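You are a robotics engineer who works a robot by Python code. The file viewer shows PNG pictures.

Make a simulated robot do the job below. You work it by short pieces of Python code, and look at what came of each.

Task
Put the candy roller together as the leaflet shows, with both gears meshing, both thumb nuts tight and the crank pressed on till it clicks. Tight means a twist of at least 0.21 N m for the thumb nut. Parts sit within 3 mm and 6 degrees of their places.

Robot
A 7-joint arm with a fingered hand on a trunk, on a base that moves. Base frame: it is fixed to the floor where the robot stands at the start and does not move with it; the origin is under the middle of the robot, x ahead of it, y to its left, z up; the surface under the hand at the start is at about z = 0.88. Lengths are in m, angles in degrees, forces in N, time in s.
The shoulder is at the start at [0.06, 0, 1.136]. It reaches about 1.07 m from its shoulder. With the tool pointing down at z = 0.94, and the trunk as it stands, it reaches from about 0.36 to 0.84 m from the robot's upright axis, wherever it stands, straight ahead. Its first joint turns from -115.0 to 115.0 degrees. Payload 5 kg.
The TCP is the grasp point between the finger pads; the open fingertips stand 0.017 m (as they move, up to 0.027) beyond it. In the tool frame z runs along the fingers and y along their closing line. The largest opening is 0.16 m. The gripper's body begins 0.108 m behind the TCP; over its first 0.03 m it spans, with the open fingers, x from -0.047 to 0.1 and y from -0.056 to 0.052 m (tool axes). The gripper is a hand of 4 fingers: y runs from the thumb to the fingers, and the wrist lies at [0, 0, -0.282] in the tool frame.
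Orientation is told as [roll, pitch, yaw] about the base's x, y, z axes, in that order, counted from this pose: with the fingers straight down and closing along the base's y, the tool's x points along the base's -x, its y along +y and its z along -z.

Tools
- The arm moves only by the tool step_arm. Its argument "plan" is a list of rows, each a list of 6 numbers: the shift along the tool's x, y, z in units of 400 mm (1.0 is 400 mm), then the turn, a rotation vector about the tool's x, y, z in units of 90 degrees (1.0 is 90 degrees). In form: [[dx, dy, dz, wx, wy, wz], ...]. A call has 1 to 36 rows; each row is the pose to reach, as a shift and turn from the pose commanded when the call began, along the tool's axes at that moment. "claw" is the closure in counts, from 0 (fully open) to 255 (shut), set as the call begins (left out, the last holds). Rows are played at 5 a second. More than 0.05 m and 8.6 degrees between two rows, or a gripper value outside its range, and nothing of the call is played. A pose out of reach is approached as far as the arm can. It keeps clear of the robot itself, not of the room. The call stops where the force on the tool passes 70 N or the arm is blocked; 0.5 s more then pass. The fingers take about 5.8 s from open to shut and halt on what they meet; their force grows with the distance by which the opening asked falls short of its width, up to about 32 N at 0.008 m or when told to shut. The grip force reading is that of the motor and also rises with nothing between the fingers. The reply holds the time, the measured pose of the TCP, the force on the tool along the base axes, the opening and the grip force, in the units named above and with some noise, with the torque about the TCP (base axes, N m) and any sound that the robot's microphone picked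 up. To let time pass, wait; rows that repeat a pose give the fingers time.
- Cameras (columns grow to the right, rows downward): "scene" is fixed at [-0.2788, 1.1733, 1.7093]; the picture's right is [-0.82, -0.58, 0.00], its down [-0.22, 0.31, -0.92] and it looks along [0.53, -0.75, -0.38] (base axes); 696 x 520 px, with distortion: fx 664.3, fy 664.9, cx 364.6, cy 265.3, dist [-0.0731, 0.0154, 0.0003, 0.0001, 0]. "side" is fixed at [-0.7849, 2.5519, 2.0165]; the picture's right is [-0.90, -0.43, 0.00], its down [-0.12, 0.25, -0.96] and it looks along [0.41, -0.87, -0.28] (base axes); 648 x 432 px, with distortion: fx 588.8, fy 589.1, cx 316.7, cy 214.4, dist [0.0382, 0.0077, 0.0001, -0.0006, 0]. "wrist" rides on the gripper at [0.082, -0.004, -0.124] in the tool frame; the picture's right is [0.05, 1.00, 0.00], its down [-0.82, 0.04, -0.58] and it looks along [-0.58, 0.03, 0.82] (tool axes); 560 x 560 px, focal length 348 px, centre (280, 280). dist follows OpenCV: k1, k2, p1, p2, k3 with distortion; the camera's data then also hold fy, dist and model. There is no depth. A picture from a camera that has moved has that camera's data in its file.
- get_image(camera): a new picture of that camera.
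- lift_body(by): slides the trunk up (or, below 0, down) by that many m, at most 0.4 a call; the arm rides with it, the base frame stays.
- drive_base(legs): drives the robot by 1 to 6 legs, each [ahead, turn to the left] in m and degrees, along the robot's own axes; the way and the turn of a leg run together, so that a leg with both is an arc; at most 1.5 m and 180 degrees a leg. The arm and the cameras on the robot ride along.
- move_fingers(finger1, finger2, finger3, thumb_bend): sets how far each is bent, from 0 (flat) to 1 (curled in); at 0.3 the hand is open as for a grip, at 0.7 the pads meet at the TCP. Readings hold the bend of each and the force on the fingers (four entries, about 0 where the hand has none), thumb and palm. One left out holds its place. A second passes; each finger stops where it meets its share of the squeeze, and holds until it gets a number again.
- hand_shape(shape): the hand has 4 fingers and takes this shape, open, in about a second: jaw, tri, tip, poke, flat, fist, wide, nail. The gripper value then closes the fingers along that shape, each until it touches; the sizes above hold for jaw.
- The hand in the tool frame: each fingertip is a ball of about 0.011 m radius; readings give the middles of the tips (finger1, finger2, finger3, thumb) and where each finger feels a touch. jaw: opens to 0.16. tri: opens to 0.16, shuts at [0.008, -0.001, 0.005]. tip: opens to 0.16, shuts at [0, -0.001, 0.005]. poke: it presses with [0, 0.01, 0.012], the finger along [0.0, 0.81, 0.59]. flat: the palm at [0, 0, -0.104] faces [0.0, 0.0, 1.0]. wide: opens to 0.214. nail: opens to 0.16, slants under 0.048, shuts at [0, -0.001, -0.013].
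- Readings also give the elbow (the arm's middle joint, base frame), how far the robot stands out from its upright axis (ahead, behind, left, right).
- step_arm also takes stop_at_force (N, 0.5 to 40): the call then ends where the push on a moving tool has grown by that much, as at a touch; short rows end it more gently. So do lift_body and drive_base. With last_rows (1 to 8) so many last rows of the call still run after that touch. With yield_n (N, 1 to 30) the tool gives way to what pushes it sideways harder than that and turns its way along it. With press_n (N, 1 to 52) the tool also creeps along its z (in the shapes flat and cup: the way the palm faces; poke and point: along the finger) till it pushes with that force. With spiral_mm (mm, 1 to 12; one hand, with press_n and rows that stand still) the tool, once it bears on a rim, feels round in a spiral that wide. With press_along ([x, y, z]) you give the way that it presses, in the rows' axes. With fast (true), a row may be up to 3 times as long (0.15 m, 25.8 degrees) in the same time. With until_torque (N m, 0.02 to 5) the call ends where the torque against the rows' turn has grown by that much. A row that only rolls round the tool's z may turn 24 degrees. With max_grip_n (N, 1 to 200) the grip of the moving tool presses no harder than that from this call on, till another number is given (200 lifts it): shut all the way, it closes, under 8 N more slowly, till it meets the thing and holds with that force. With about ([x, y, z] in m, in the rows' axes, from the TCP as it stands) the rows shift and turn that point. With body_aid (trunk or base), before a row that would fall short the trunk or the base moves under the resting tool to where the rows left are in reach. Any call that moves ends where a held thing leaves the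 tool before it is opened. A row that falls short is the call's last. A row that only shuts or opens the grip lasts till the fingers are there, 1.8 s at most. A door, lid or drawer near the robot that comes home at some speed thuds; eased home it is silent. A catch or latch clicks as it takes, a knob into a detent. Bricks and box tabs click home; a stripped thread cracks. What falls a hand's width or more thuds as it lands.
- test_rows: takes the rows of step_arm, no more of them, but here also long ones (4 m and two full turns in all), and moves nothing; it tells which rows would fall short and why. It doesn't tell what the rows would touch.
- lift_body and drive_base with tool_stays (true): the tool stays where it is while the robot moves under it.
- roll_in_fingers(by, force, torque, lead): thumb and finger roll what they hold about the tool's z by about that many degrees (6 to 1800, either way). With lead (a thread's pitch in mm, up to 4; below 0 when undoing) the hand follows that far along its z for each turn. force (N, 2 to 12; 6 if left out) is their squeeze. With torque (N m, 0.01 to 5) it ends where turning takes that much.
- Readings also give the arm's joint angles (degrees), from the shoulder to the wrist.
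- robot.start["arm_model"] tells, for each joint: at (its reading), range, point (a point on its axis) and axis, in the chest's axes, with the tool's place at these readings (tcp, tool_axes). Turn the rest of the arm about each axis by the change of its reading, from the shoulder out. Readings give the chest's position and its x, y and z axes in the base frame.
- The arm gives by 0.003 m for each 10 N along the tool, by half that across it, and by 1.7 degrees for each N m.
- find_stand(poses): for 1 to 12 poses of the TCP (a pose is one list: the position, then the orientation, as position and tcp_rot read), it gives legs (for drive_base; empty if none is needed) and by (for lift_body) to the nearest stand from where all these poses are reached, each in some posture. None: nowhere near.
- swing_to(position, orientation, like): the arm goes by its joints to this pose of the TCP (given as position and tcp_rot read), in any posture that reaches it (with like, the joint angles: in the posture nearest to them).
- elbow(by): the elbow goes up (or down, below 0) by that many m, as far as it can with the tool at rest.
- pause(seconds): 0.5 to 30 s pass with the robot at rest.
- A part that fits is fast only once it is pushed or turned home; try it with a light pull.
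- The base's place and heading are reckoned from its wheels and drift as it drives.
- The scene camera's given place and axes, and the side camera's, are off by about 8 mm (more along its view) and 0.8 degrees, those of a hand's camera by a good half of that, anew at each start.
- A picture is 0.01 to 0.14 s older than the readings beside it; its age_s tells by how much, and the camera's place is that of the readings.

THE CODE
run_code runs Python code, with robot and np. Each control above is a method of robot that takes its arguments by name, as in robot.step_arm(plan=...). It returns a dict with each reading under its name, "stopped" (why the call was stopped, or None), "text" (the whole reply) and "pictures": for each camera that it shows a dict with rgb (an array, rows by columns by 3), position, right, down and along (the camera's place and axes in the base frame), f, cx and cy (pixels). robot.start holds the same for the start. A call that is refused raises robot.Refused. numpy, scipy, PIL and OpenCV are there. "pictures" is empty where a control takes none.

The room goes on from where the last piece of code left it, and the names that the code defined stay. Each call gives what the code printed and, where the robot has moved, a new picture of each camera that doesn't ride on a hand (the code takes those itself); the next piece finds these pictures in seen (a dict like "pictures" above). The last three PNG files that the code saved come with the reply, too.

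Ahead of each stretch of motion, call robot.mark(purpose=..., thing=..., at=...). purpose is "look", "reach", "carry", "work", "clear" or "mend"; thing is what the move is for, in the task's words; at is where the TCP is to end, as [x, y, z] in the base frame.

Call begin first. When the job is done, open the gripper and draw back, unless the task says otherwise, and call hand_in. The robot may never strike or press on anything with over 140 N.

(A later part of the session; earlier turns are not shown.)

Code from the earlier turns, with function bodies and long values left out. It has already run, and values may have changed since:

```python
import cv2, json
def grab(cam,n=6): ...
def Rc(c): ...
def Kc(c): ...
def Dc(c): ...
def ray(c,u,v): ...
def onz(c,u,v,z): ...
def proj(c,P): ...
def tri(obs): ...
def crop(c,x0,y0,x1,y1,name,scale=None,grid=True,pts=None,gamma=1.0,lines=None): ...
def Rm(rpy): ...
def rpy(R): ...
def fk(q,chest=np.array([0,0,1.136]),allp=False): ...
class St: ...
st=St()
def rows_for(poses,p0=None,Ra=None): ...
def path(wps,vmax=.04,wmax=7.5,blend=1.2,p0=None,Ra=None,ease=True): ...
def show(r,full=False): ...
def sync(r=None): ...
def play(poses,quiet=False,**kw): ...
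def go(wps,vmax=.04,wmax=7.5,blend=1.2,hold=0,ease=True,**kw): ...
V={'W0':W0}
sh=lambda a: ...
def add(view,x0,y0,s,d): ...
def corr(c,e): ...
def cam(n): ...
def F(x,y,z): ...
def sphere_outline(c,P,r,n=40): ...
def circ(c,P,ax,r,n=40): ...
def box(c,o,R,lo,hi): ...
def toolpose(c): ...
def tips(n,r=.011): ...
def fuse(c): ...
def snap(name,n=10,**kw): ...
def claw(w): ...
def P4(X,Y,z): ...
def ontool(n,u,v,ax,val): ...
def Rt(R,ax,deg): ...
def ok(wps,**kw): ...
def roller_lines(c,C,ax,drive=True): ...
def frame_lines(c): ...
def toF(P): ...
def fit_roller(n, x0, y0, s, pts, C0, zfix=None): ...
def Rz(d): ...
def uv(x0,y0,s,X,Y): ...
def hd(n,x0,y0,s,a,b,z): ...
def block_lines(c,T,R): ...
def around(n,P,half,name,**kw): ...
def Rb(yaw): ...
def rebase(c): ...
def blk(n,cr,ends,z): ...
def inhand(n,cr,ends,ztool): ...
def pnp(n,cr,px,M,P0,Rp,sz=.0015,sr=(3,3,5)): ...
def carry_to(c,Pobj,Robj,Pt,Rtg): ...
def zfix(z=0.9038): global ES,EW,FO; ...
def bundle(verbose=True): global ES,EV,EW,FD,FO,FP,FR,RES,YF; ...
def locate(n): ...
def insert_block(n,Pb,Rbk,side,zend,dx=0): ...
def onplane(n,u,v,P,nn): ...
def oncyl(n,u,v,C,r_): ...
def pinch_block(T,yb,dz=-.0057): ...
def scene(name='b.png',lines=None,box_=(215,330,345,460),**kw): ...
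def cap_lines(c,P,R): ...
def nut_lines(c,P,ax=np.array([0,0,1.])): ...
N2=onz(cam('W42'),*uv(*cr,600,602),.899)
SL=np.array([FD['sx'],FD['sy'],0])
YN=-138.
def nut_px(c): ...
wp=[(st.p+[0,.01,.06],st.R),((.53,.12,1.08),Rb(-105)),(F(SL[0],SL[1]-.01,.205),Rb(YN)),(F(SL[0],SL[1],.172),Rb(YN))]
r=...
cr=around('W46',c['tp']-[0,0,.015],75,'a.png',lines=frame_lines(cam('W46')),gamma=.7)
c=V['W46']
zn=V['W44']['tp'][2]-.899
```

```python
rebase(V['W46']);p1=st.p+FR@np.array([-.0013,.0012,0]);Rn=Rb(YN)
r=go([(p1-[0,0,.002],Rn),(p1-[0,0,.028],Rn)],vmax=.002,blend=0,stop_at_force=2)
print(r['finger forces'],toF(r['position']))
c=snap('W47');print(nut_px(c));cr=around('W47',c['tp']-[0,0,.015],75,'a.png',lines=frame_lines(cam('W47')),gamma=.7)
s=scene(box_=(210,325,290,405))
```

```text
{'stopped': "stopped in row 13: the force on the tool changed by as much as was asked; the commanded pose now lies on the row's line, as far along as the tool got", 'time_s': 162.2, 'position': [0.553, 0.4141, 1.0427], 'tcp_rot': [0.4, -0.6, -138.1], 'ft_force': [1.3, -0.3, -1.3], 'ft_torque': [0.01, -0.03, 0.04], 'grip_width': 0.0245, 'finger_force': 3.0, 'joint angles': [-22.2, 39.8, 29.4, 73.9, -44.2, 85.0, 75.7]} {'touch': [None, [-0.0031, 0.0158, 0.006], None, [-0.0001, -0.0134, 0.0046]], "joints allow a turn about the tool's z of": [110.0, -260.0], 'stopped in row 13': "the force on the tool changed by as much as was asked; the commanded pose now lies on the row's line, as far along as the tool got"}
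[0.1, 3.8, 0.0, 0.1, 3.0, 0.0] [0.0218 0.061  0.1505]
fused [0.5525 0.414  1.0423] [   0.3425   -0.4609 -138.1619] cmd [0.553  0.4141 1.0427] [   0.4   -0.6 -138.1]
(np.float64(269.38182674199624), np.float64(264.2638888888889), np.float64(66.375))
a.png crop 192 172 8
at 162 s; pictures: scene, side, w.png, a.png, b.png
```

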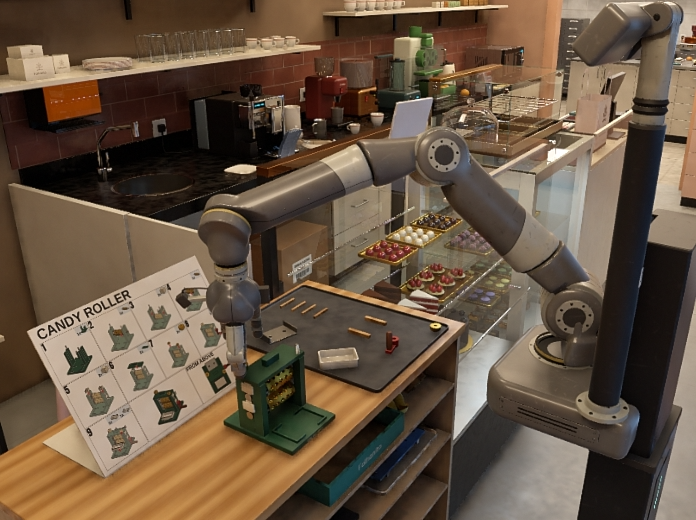

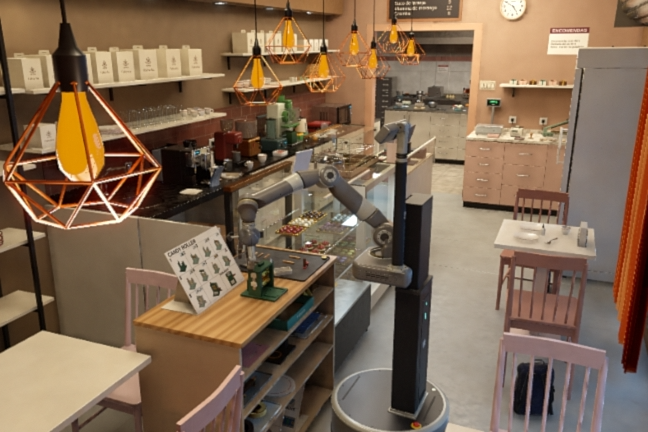

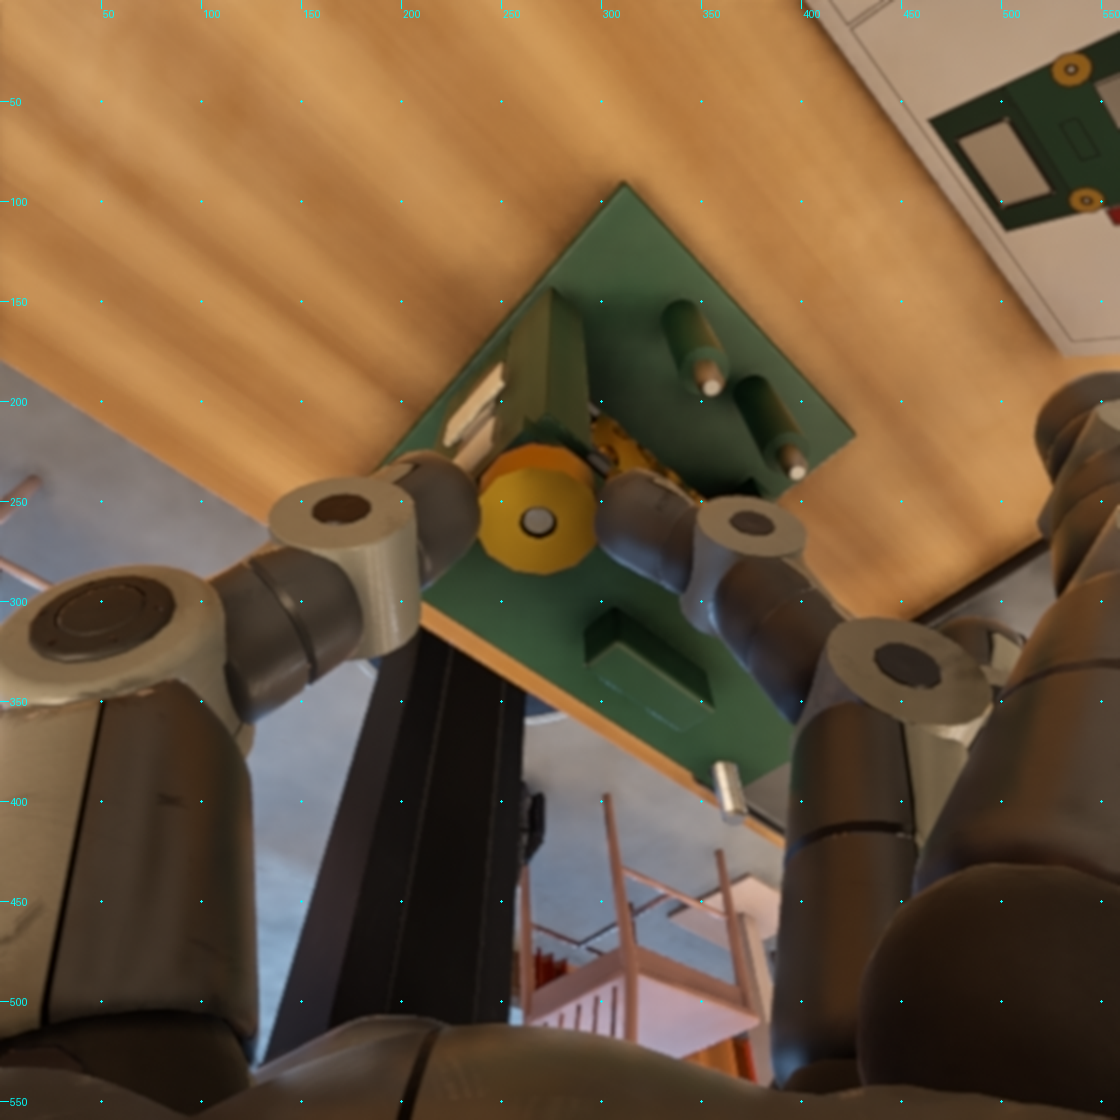

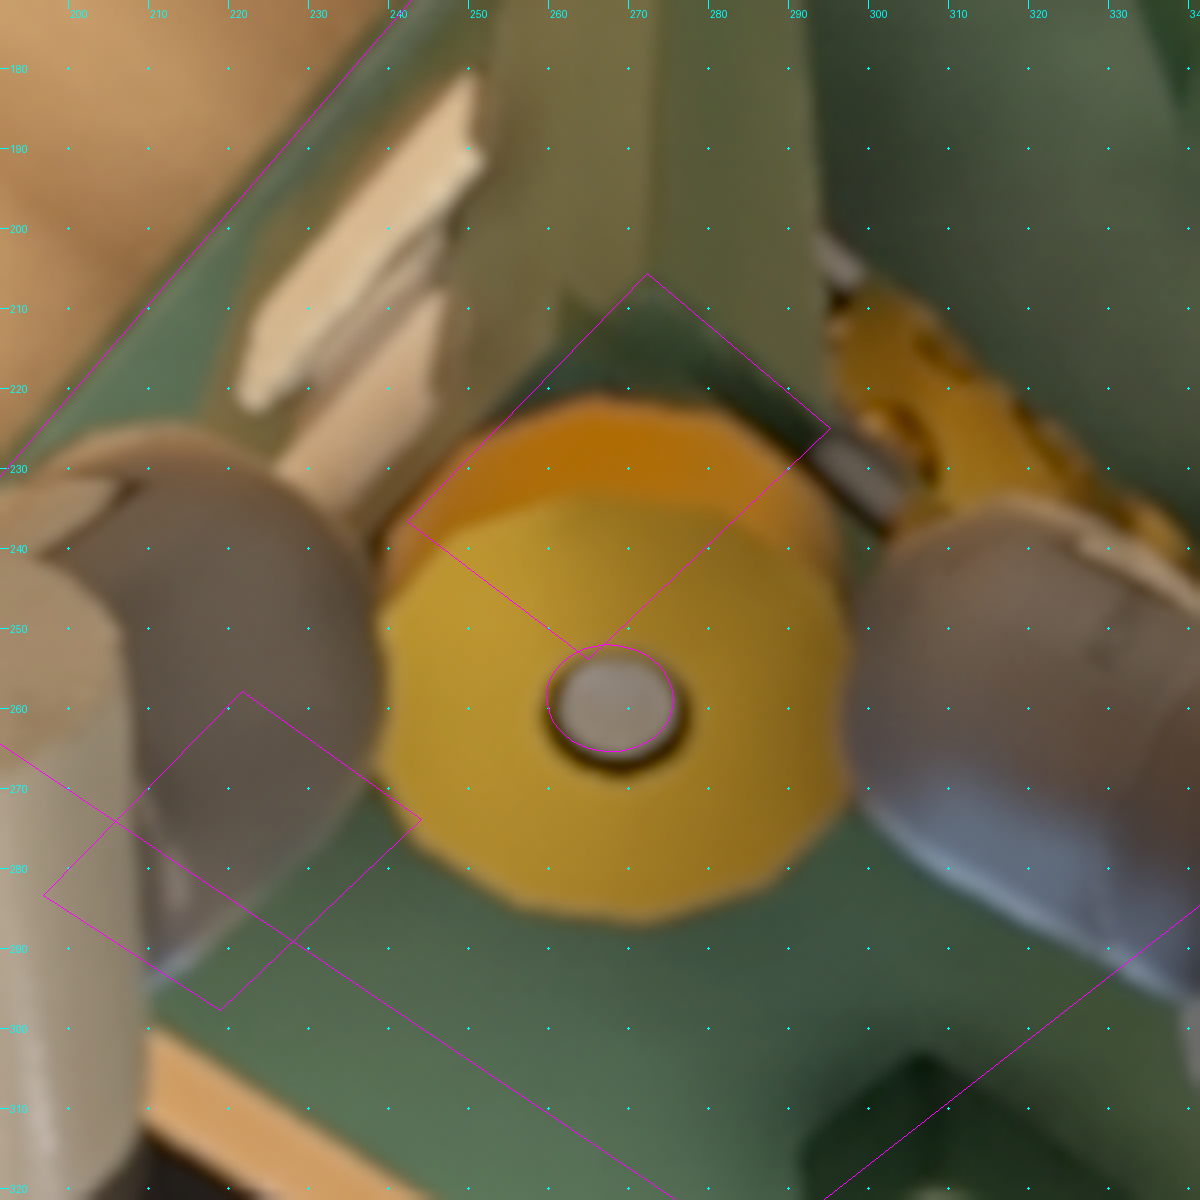

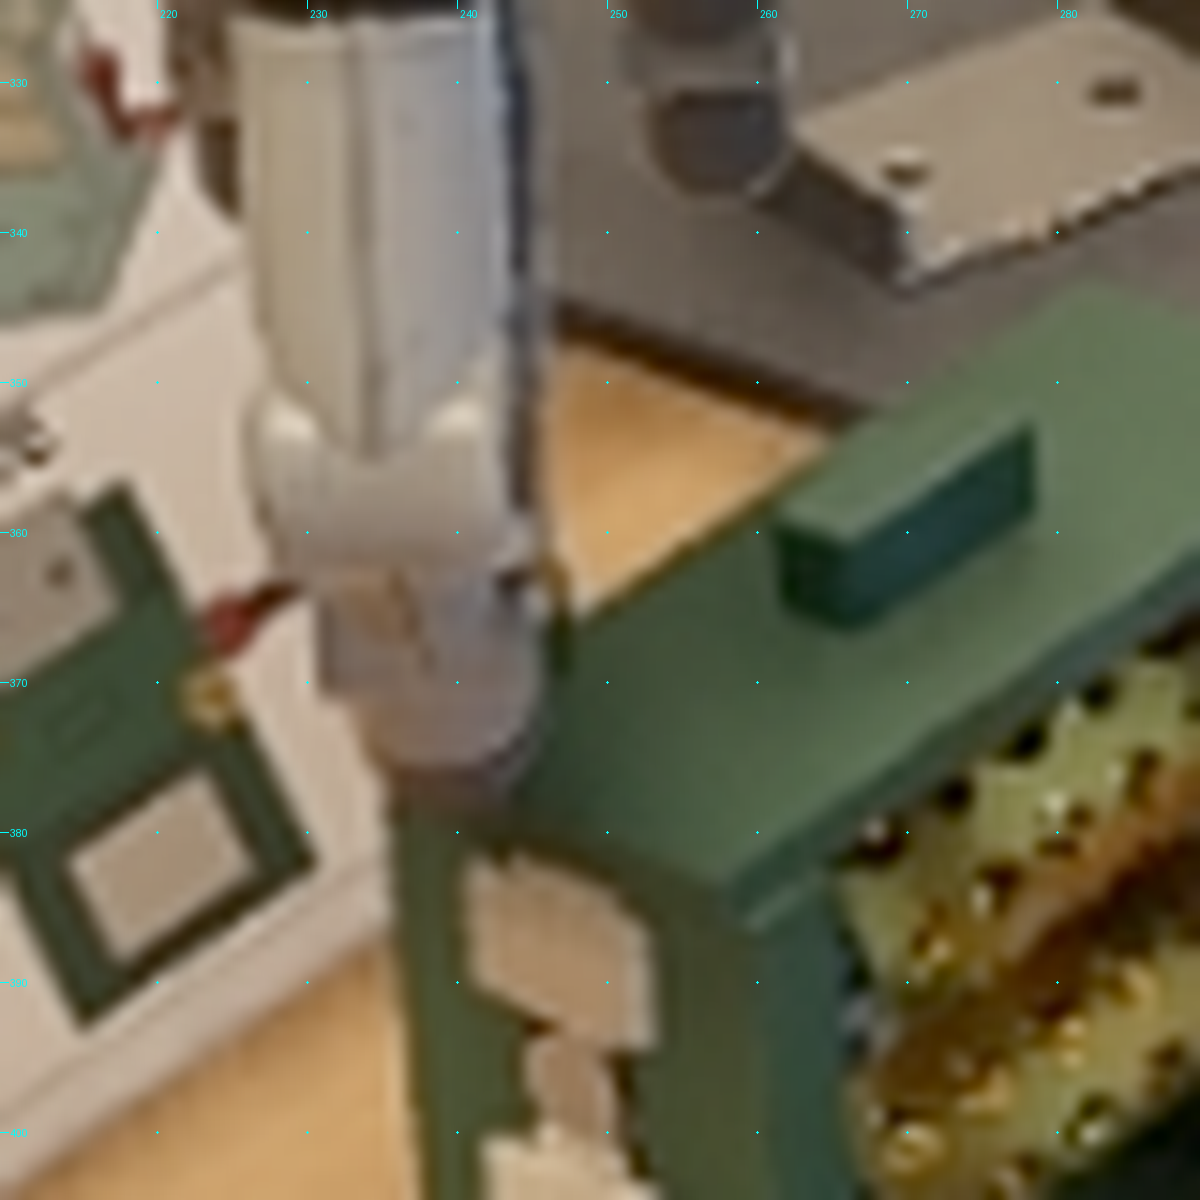

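```python
robot.mark(purpose='work',thing='thumb nut',at=list(F(FD['sx'],FD['sy'],.140)))
rebase(V['W47'])
p1=st.p+st.R@np.array([-.0008,.0008,0])-[0,0,.004]
r=play([(st.p,st.R),((st.p+p1)/2,Rb(YN)),(p1,Rb(YN))],claw=claw(.031),max_grip_n=200);print(toF(r['position']))
c=snap('W48',6);cr=around('W48',c['tp']-[0,0,.015],75,'b.png',lines=frame_lines(cam('W48')),gamma=.7)
r=robot.roll_in_fingers(by=720,force=6,torque=.3,lead=1.25);sync(r);print(r['text'],toF(r['position']))
c=snap('W49',6);cr=around('W49',c['tp']-[0,0,.015],75,'a.png',lines=frame_lines(cam('W49')),gamma=.7)
```

```text
{'stopped': None, 'time_s': 163.9, 'position': [0.5526, 0.4141, 1.0384], 'tcp_rot': [-0.2, 0.1, -137.7], 'ft_force': [0.1, 0.0, -0.1], 'ft_torque': [0.01, 0.0, 0.01], 'grip_width': 0.0293, 'finger_force': 0.2, 'joint angles': [-21.5, 39.5, 29.8, 75.0, -43.4, 83.4, 75.8]} {"joints allow a turn about the tool's z of": [110.0, -260.0]}
[0.0214 0.061  0.1462]
fused [0.5523 0.4132 1.0392] [  -0.1675    0.0898 -137.7421] cmd [0.5525 0.4129 1.0383] [   0.    0. -138.]
b.png crop 193 172 8
time_s: 211.2
position: [0.5521, 0.4123, 1.0379]
tcp_rot: [-0.1, 0.0, -137.9]
ft_force: [-1.0, -0.3, 0.7]
mean force: [0.06, -0.15, -0.51]
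ft_torque: [-0.01, -0.02, -0.03]
grip_width: 0.0519
finger_force: 0.0
shape: tip
bend: [0.03, 0.57, 0.02, 0.57]
finger forces: [0.1, 0.0, 0.1, 0.0, 0.0, 0.0]
fingertips: [[0.0303, 0.1232, -0.0143], [-0.0003, 0.0369, 0.0069], [-0.0296, 0.1236, -0.015], [0.0002, -0.039, 0.0041]]
joint angles: [-38.4, 36.7, 2.4, 75.0, -24.5, 80.8, 65.8]
elbow: [0.2665, 0.1651, 1.4283]
trunk travel left (down, up): [-0.749, 0.241]
robot x, y, heading: [-0.0013, -0.001, -0.3]
stands out: [0.676, 0.302, 0.496, 0.345]
chest position: [0.0003, 0.0003, 1.1416]
chest axes: [[1.0, 0.0, -0.0001], [0.0, 1.0, -0.0002], [0.0001, 0.0002, 1.0]]
fingers rolled: 720.0
strokes: 6 [0.0209 0.0592 0.1457]
fused [0.5526 0.4126 1.038 ] [  -0.0478    0.0438 -137.9991] cmd [0.5521 0.4123 1.0379] [  -0.1    0.  -137.9]
a.png crop 193 172 8
at 211 s; pictures: scene, side, b.png, w.png, a.png
```

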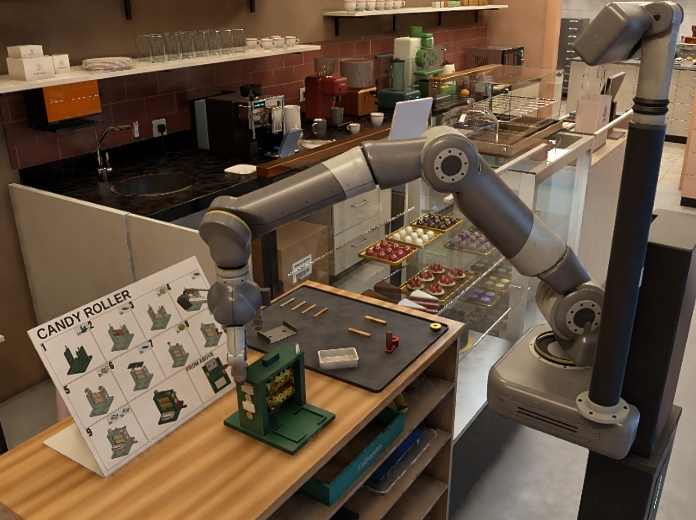

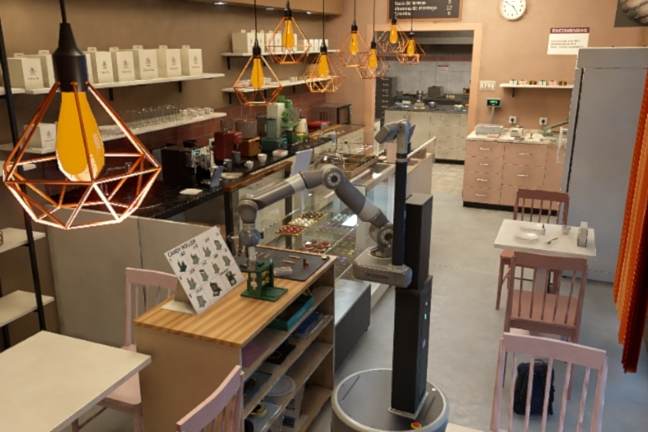

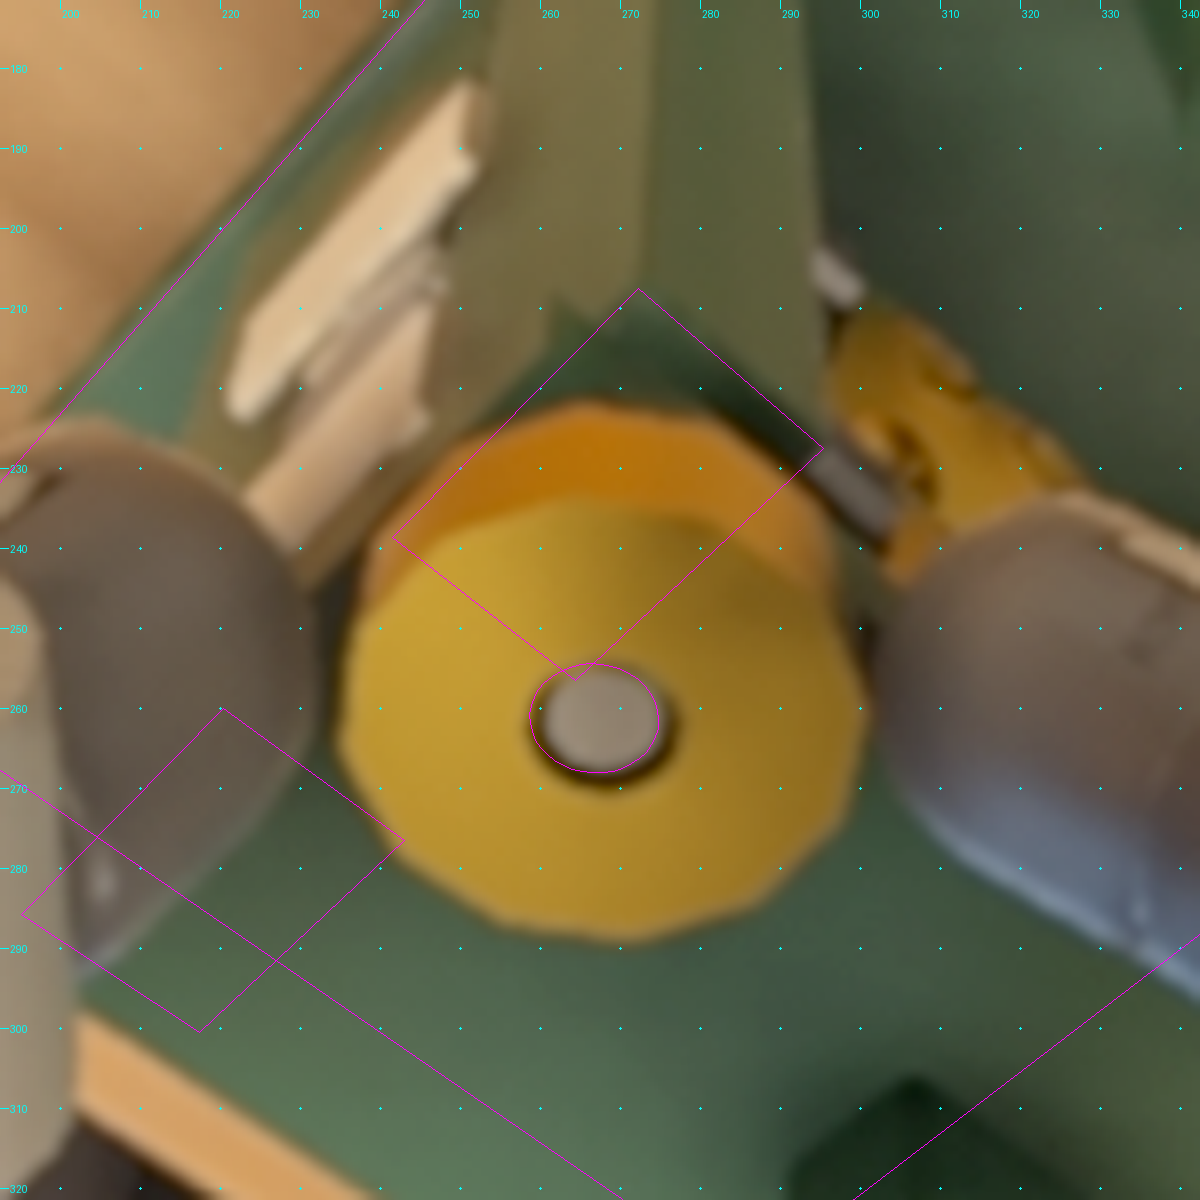

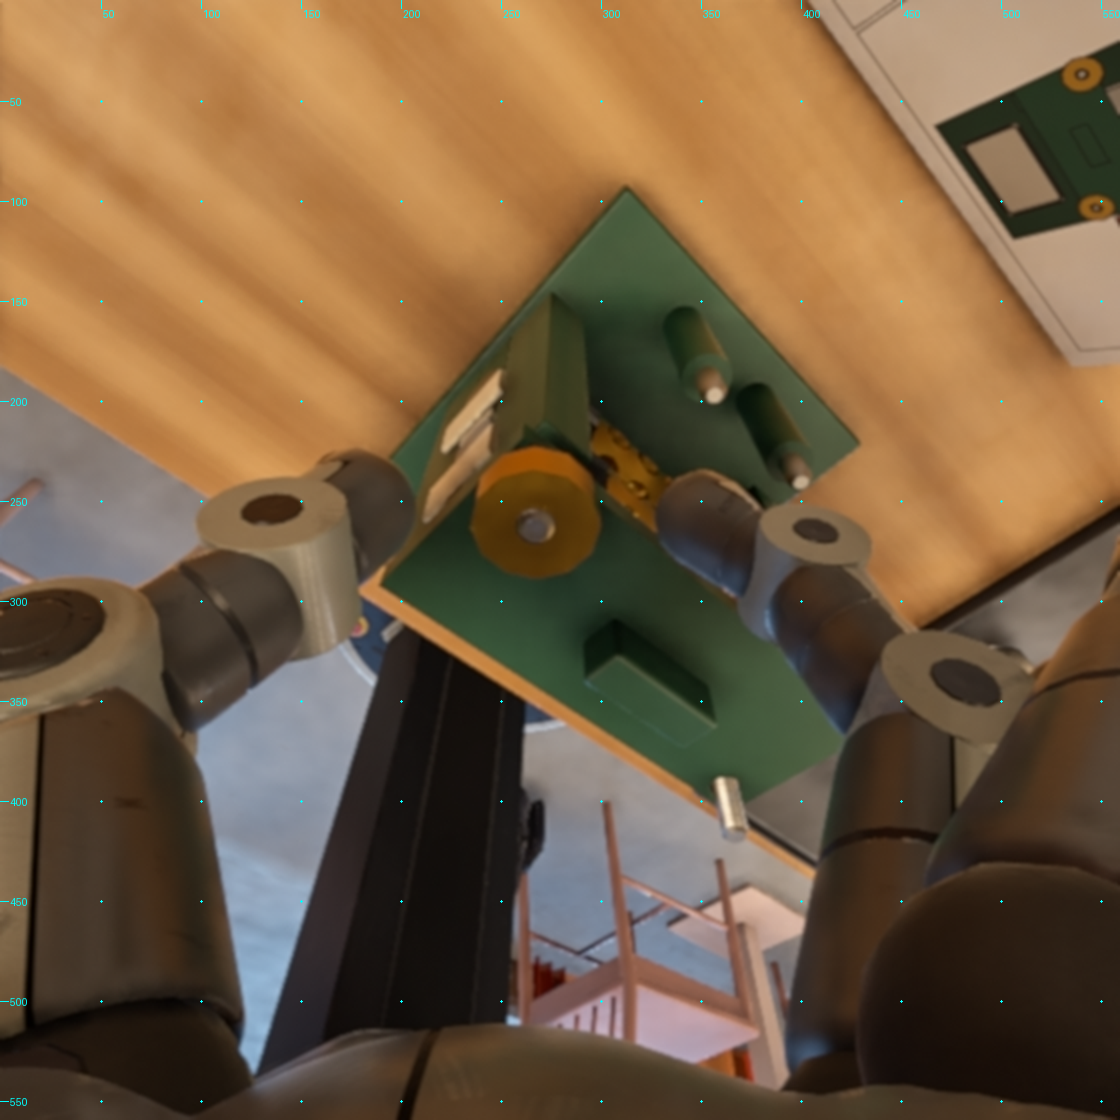

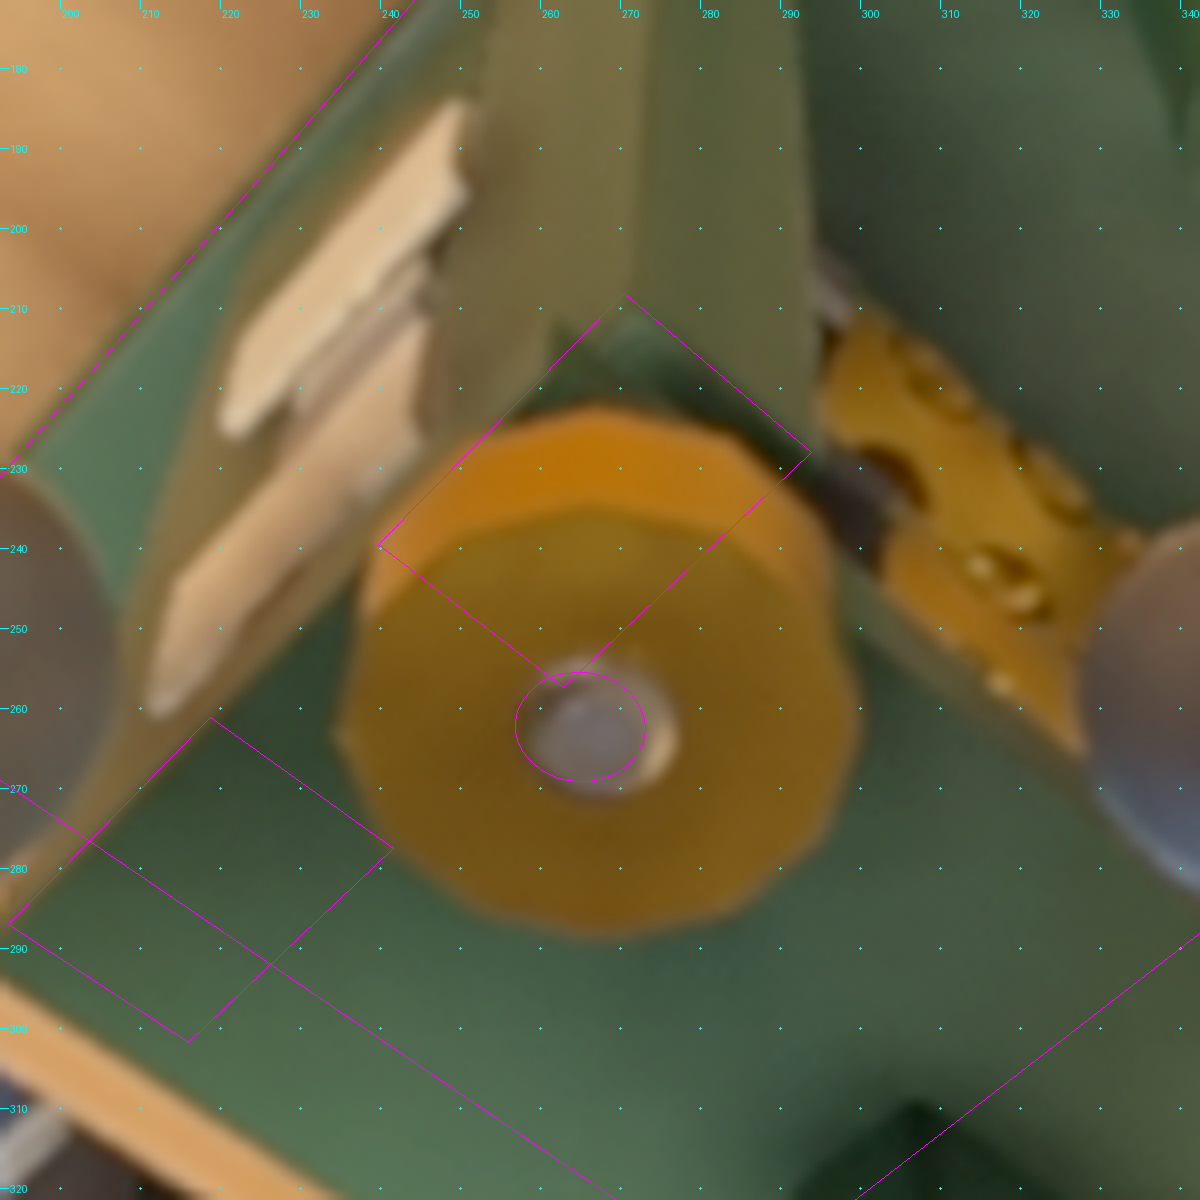

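```python
r=robot.roll_in_fingers(by=1500,force=6,torque=.3,lead=1.25);sync(r);print(r['text'],toF(r['position']))
c=snap('W50',8);cr=around('W50',c['tp']-[0,0,.015],75,'a.png',lines=frame_lines(cam('W50')),gamma=.7)
```

```text
time_s: 250.4
position: [0.5554, 0.4142, 1.0363]
tcp_rot: [-0.5, 2.8, -151.5]
ft_force: [0.0, -1.0, -0.1]
mean force: [0.44, 0.45, -0.61]
ft_torque: [-0.01, 0.01, 0.0]
grip_width: 0.0344
finger_force: 0.1
shape: tip
bend: [0.03, 0.61, 0.04, 0.61]
finger forces: [0.1, 0.1, 0.0, 0.1, 0.1, 0.0]
fingertips: [[0.0303, 0.1219, -0.0126], [0.0001, 0.028, 0.0069], [-0.0304, 0.1197, -0.0101], [0.0003, -0.0308, 0.0048]]
joint angles: [-71.4, 45.3, -52.6, 77.8, 12.5, 85.0, 54.2]
elbow: [0.1796, 0.2666, 1.3969]
trunk travel left (down, up): [-0.75, 0.24]
robot x, y, heading: [-0.0013, -0.001, -0.3]
stands out: [0.656, 0.302, 0.494, 0.345]
chest position: [0.0003, 0.0004, 1.1416]
chest axes: [[1.0, 0.0, -0.0001], [0.0, 1.0, -0.0003], [0.0001, 0.0003, 1.0]]
fingers rolled: 245.0
strokes: 6
stopped: the twist at the wrist rose to the torque asked for [0.0242 0.061  0.1441]
fused [0.5549 0.4143 1.0374] [  -0.5319    2.719  -151.5739] cmd [0.5554 0.4142 1.0363] [  -0.5    2.8 -151.5]
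a.png crop 193 173 8
at 250 s; pictures: scene, side, w.png, a.png
```

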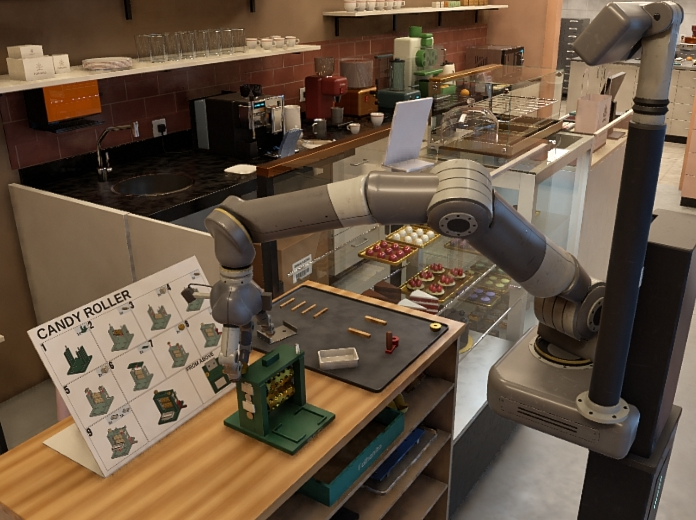

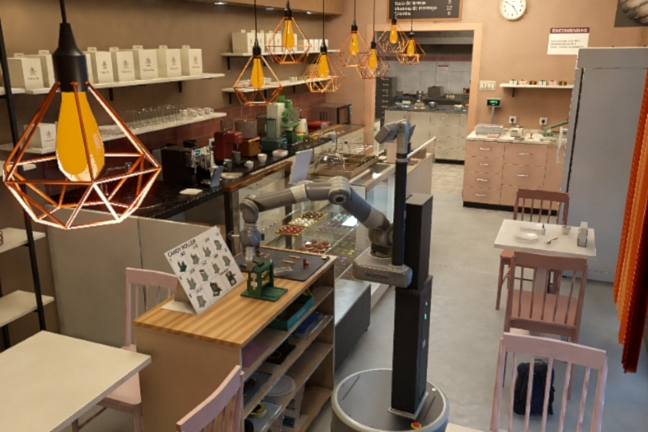

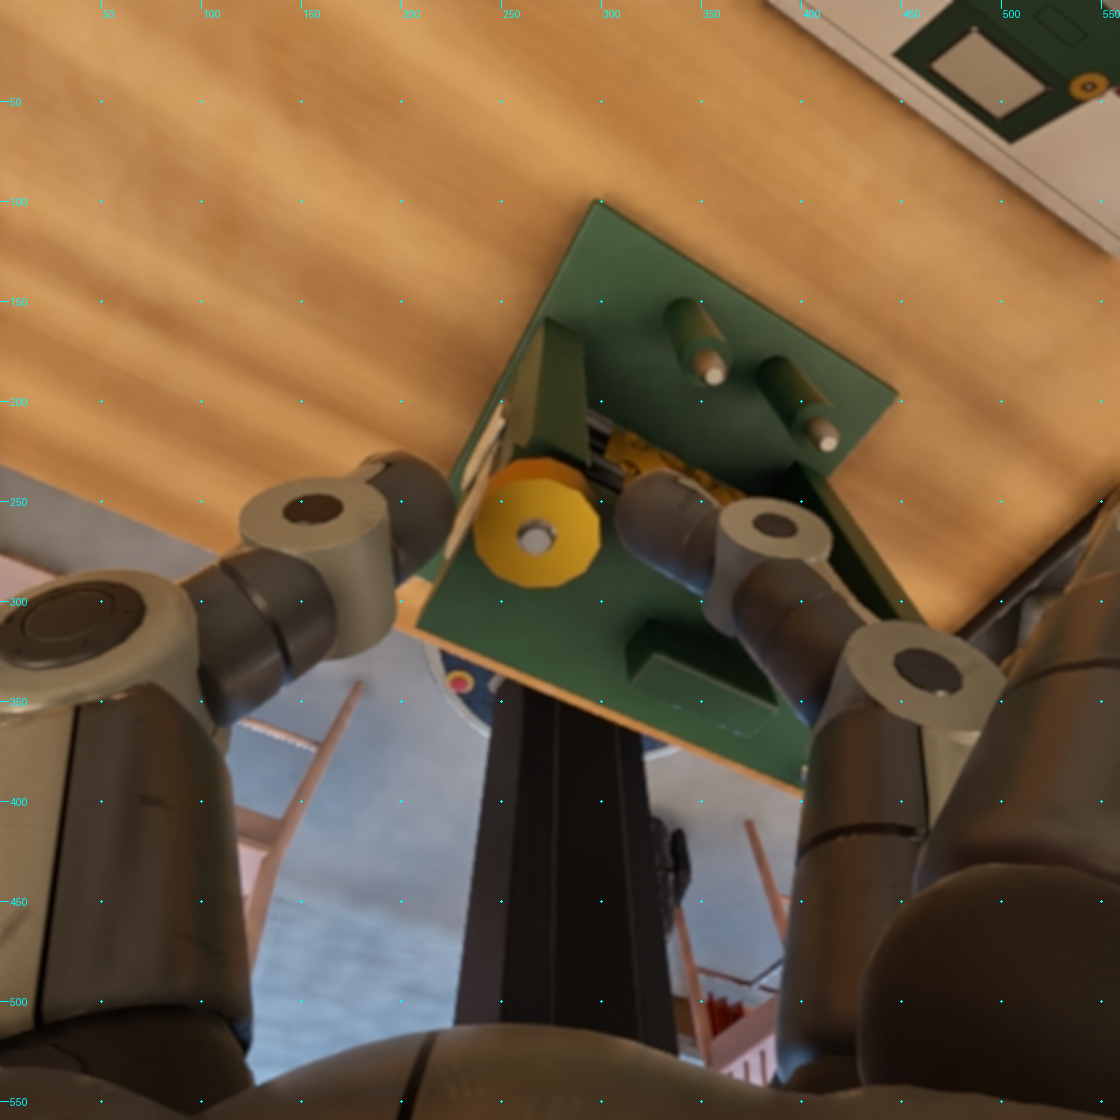

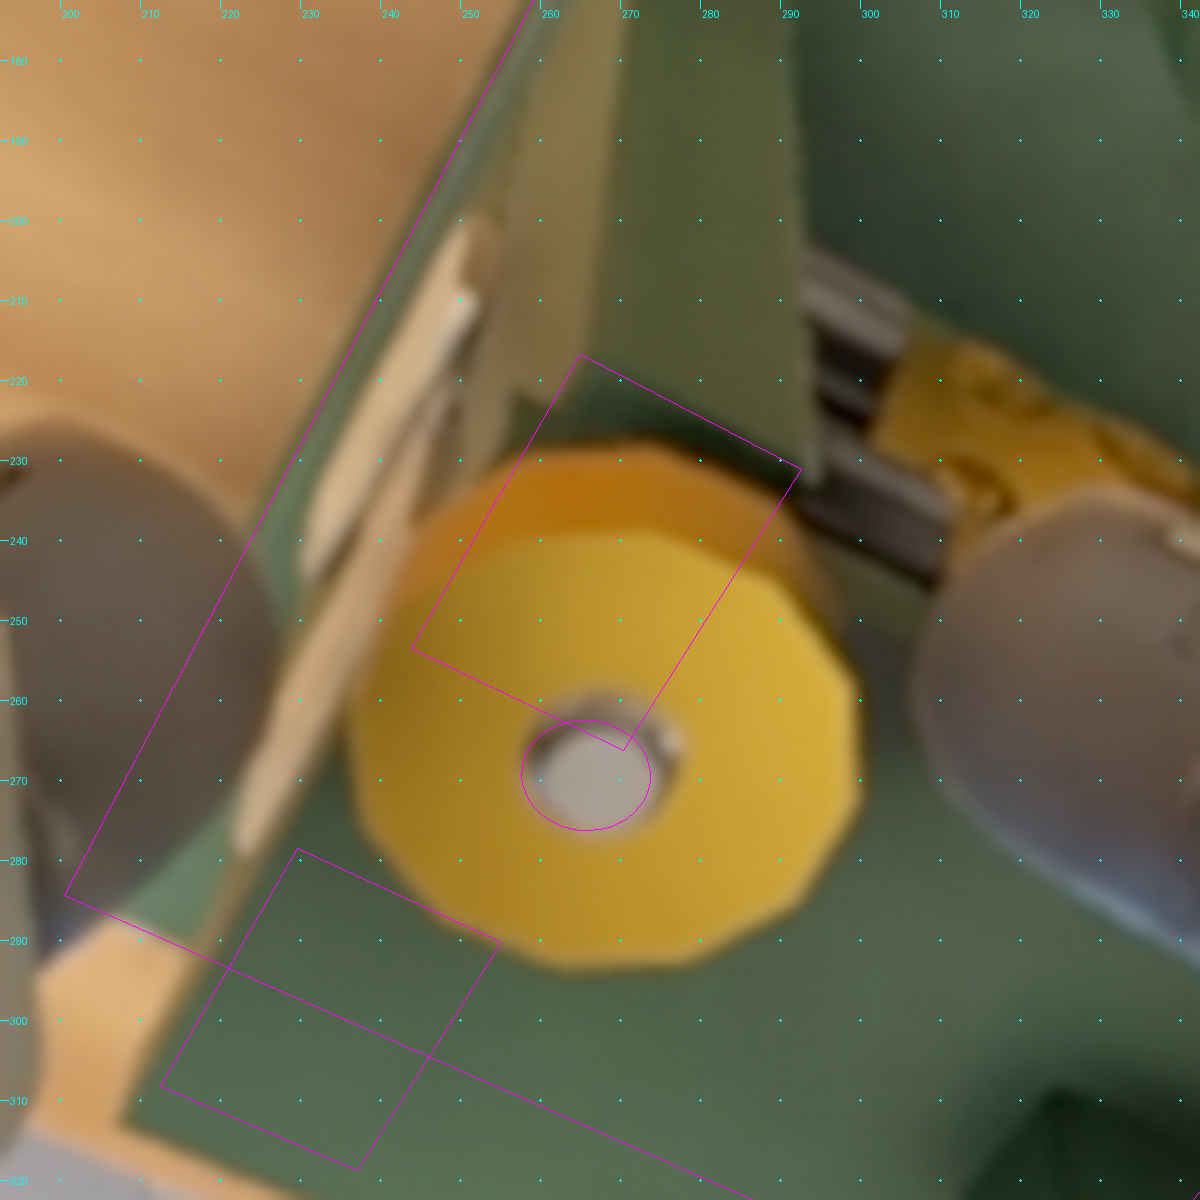

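```python
c=V['W50'];Ps=onz(cam('W50'),*uv(*cr,601,784),FO[2]+FD['sh']);print(toF(Ps))
rebase(c);Rn=Rb(-136);p1=Ps-Rn@np.array([0,-.0005,0]);p1[2]=FO[2]+.1408
robot.mark(purpose='work',thing='thumb nut',at=list(p1))
r=go([(np.r_[p1[:2],st.p[2]],Rn),(p1,Rn)],vmax=.003,wmax=7,blend=0);print(r['finger forces'],toF(r['position']))
if max(r['finger forces'])<3:
    r=play([(st.p,st.R)],claw=255,max_grip_n=26);print(r['finger forces'],r['fingertips'])
c=snap('W51',8);crop(c,193,173,343,323,'a.png',scale=8,gamma=.7)
```

```text
[0.0208 0.0593 0.1437]
{'stopped': None, 'time_s': 252.1, 'position': [0.5526, 0.412, 1.0333], 'tcp_rot': [-0.2, 0.1, -135.8], 'ft_force': [0.3, -0.8, -0.3], 'ft_torque': [0.02, 0.01, -0.01], 'grip_width': 0.0344, 'finger_force': 0.1, 'joint angles': [-68.0, 44.9, -47.4, 75.8, 7.6, 87.1, 40.0]} {"joints allow a turn about the tool's z of": [190.0, -240.0]}
[0.1, 0.1, 0.0, 0.0, 0.0, 0.1] [0.0214 0.0589 0.1411]
{'stopped': None, 'time_s': 253.9, 'position': [0.553, 0.4121, 1.0331], 'tcp_rot': [0.0, 0.1, -135.7], 'ft_force': [-3.4, 0.6, 0.3], 'ft_torque': [-0.01, -0.09, 0.01], 'grip_width': 0.0248, 'finger_force': 26.6, 'joint angles': [-68.1, 44.9, -47.4, 75.8, 7.6, 86.9, 40.1]} {'mean force': [-0.14, 0.48, -0.11], 'touch': [None, [0.0002, 0.014, 0.008], None, [-0.0017, -0.0148, 0.0028]], "joints allow a turn about the tool's z of": [190.0, -240.0]}
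[0.0, 21.0, 0.1, 0.1, 21.7, 0.0] [[0.0303, 0.1003, 0.0028], [0.0, 0.0201, 0.0053], [-0.0303, 0.0998, 0.0025], [0.0003, -0.0237, 0.0025]]
fused [0.5526 0.412  1.033 ] [   0.0039    0.0869 -135.6194] cmd [0.5524 0.412  1.033 ] [   0.    0. -136.]
at 254 s; pictures: scene, side, w.png, a.png
```

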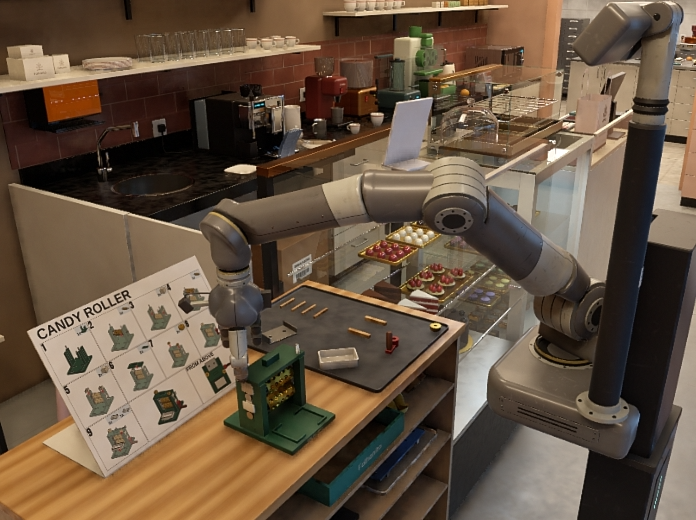

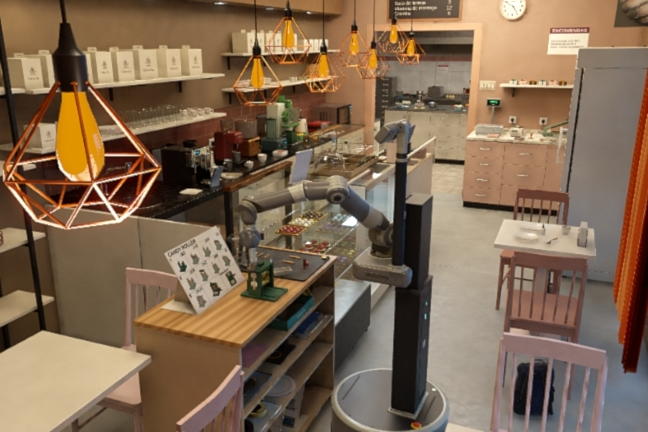

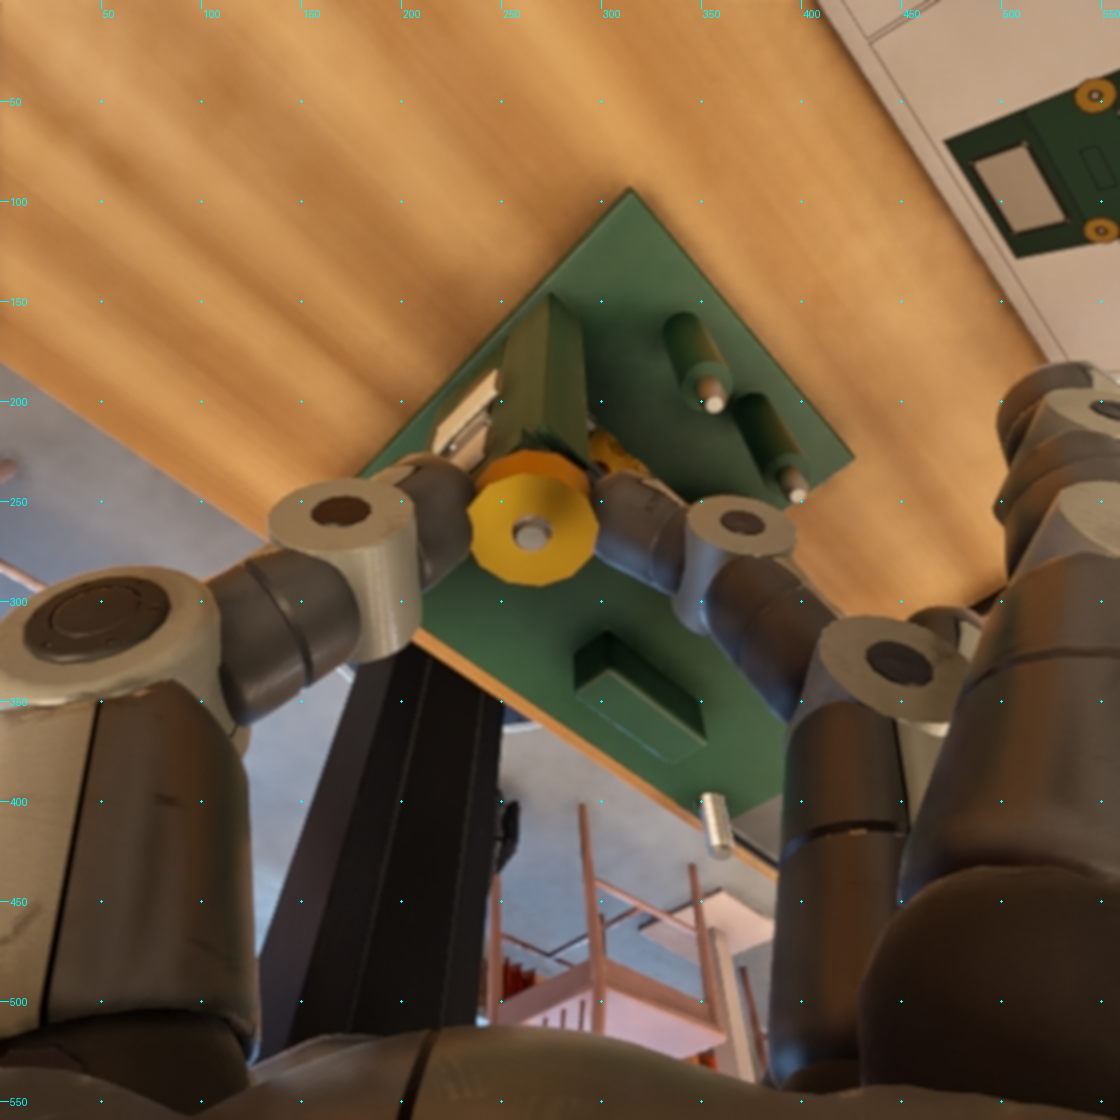

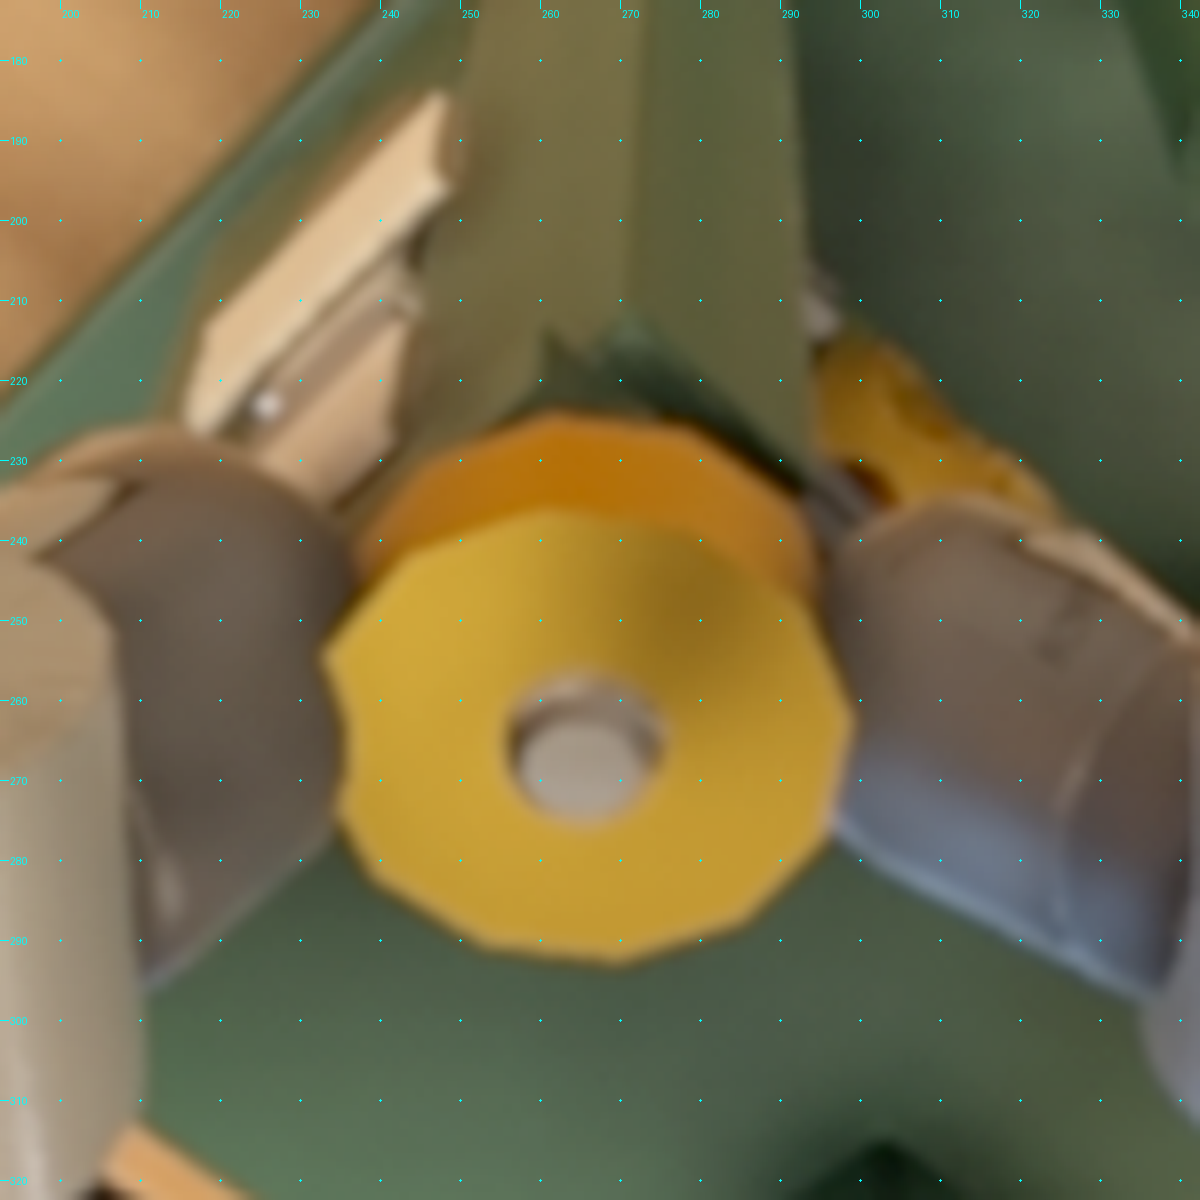

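```python
def twist(deg,step,tq,lead=.00125,**kw):
    n=int(np.ceil(abs(deg)/step));piv=st.p+st.R@np.array([0,-.0005,0]);ps=[]
    for k in range(1,n+1):
        a=deg*k/n;R=Rt(st.R,'z',a);ps.append((piv-R@np.array([0,-.0005,0])-[0,0,max(0,a)/360*lead],R))
    if tq: kw['until_torque']=tq
    r=play(ps,**kw);print(r['finger forces']);return r
r=twist(26,2,.3,lead=0)
c=snap('W52',8);crop(c,193,173,343,323,'a.png',scale=8,gamma=.7)
```

```text
{'stopped': 'stopped in row 7: the torque grew by the amount asked; the commanded pose is now the measured one', 'time_s': 256.0, 'position': [0.5543, 0.4138, 1.0318], 'tcp_rot': [0.5, 0.8, -145.9], 'ft_force': [0.8, 1.6, -0.1], 'ft_torque': [-0.05, -0.12, 0.17], 'grip_width': 0.0226, 'finger_force': 26.3, 'joint angles': [-69.6, 45.8, -50.1, 75.8, 9.2, 86.9, 49.5]} {'touch': [None, [-0.0018, 0.0153, 0.0111], None, [-0.0008, -0.0136, 0.003]], "joints allow a turn about the tool's z of": [180.0, -250.0], 'stopped in row 7': 'the torque grew by the amount asked; the commanded pose is now the measured one'}
[0.0, 24.1, 0.0, 0.0, 21.9, 0.0]
fused [0.5544 0.4136 1.0325] [   0.5924    0.7821 -145.8601] cmd [0.5543 0.4138 1.0318] [   0.5    0.8 -145.9]
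at 256 s; pictures: scene, side, w.png, a.png
```

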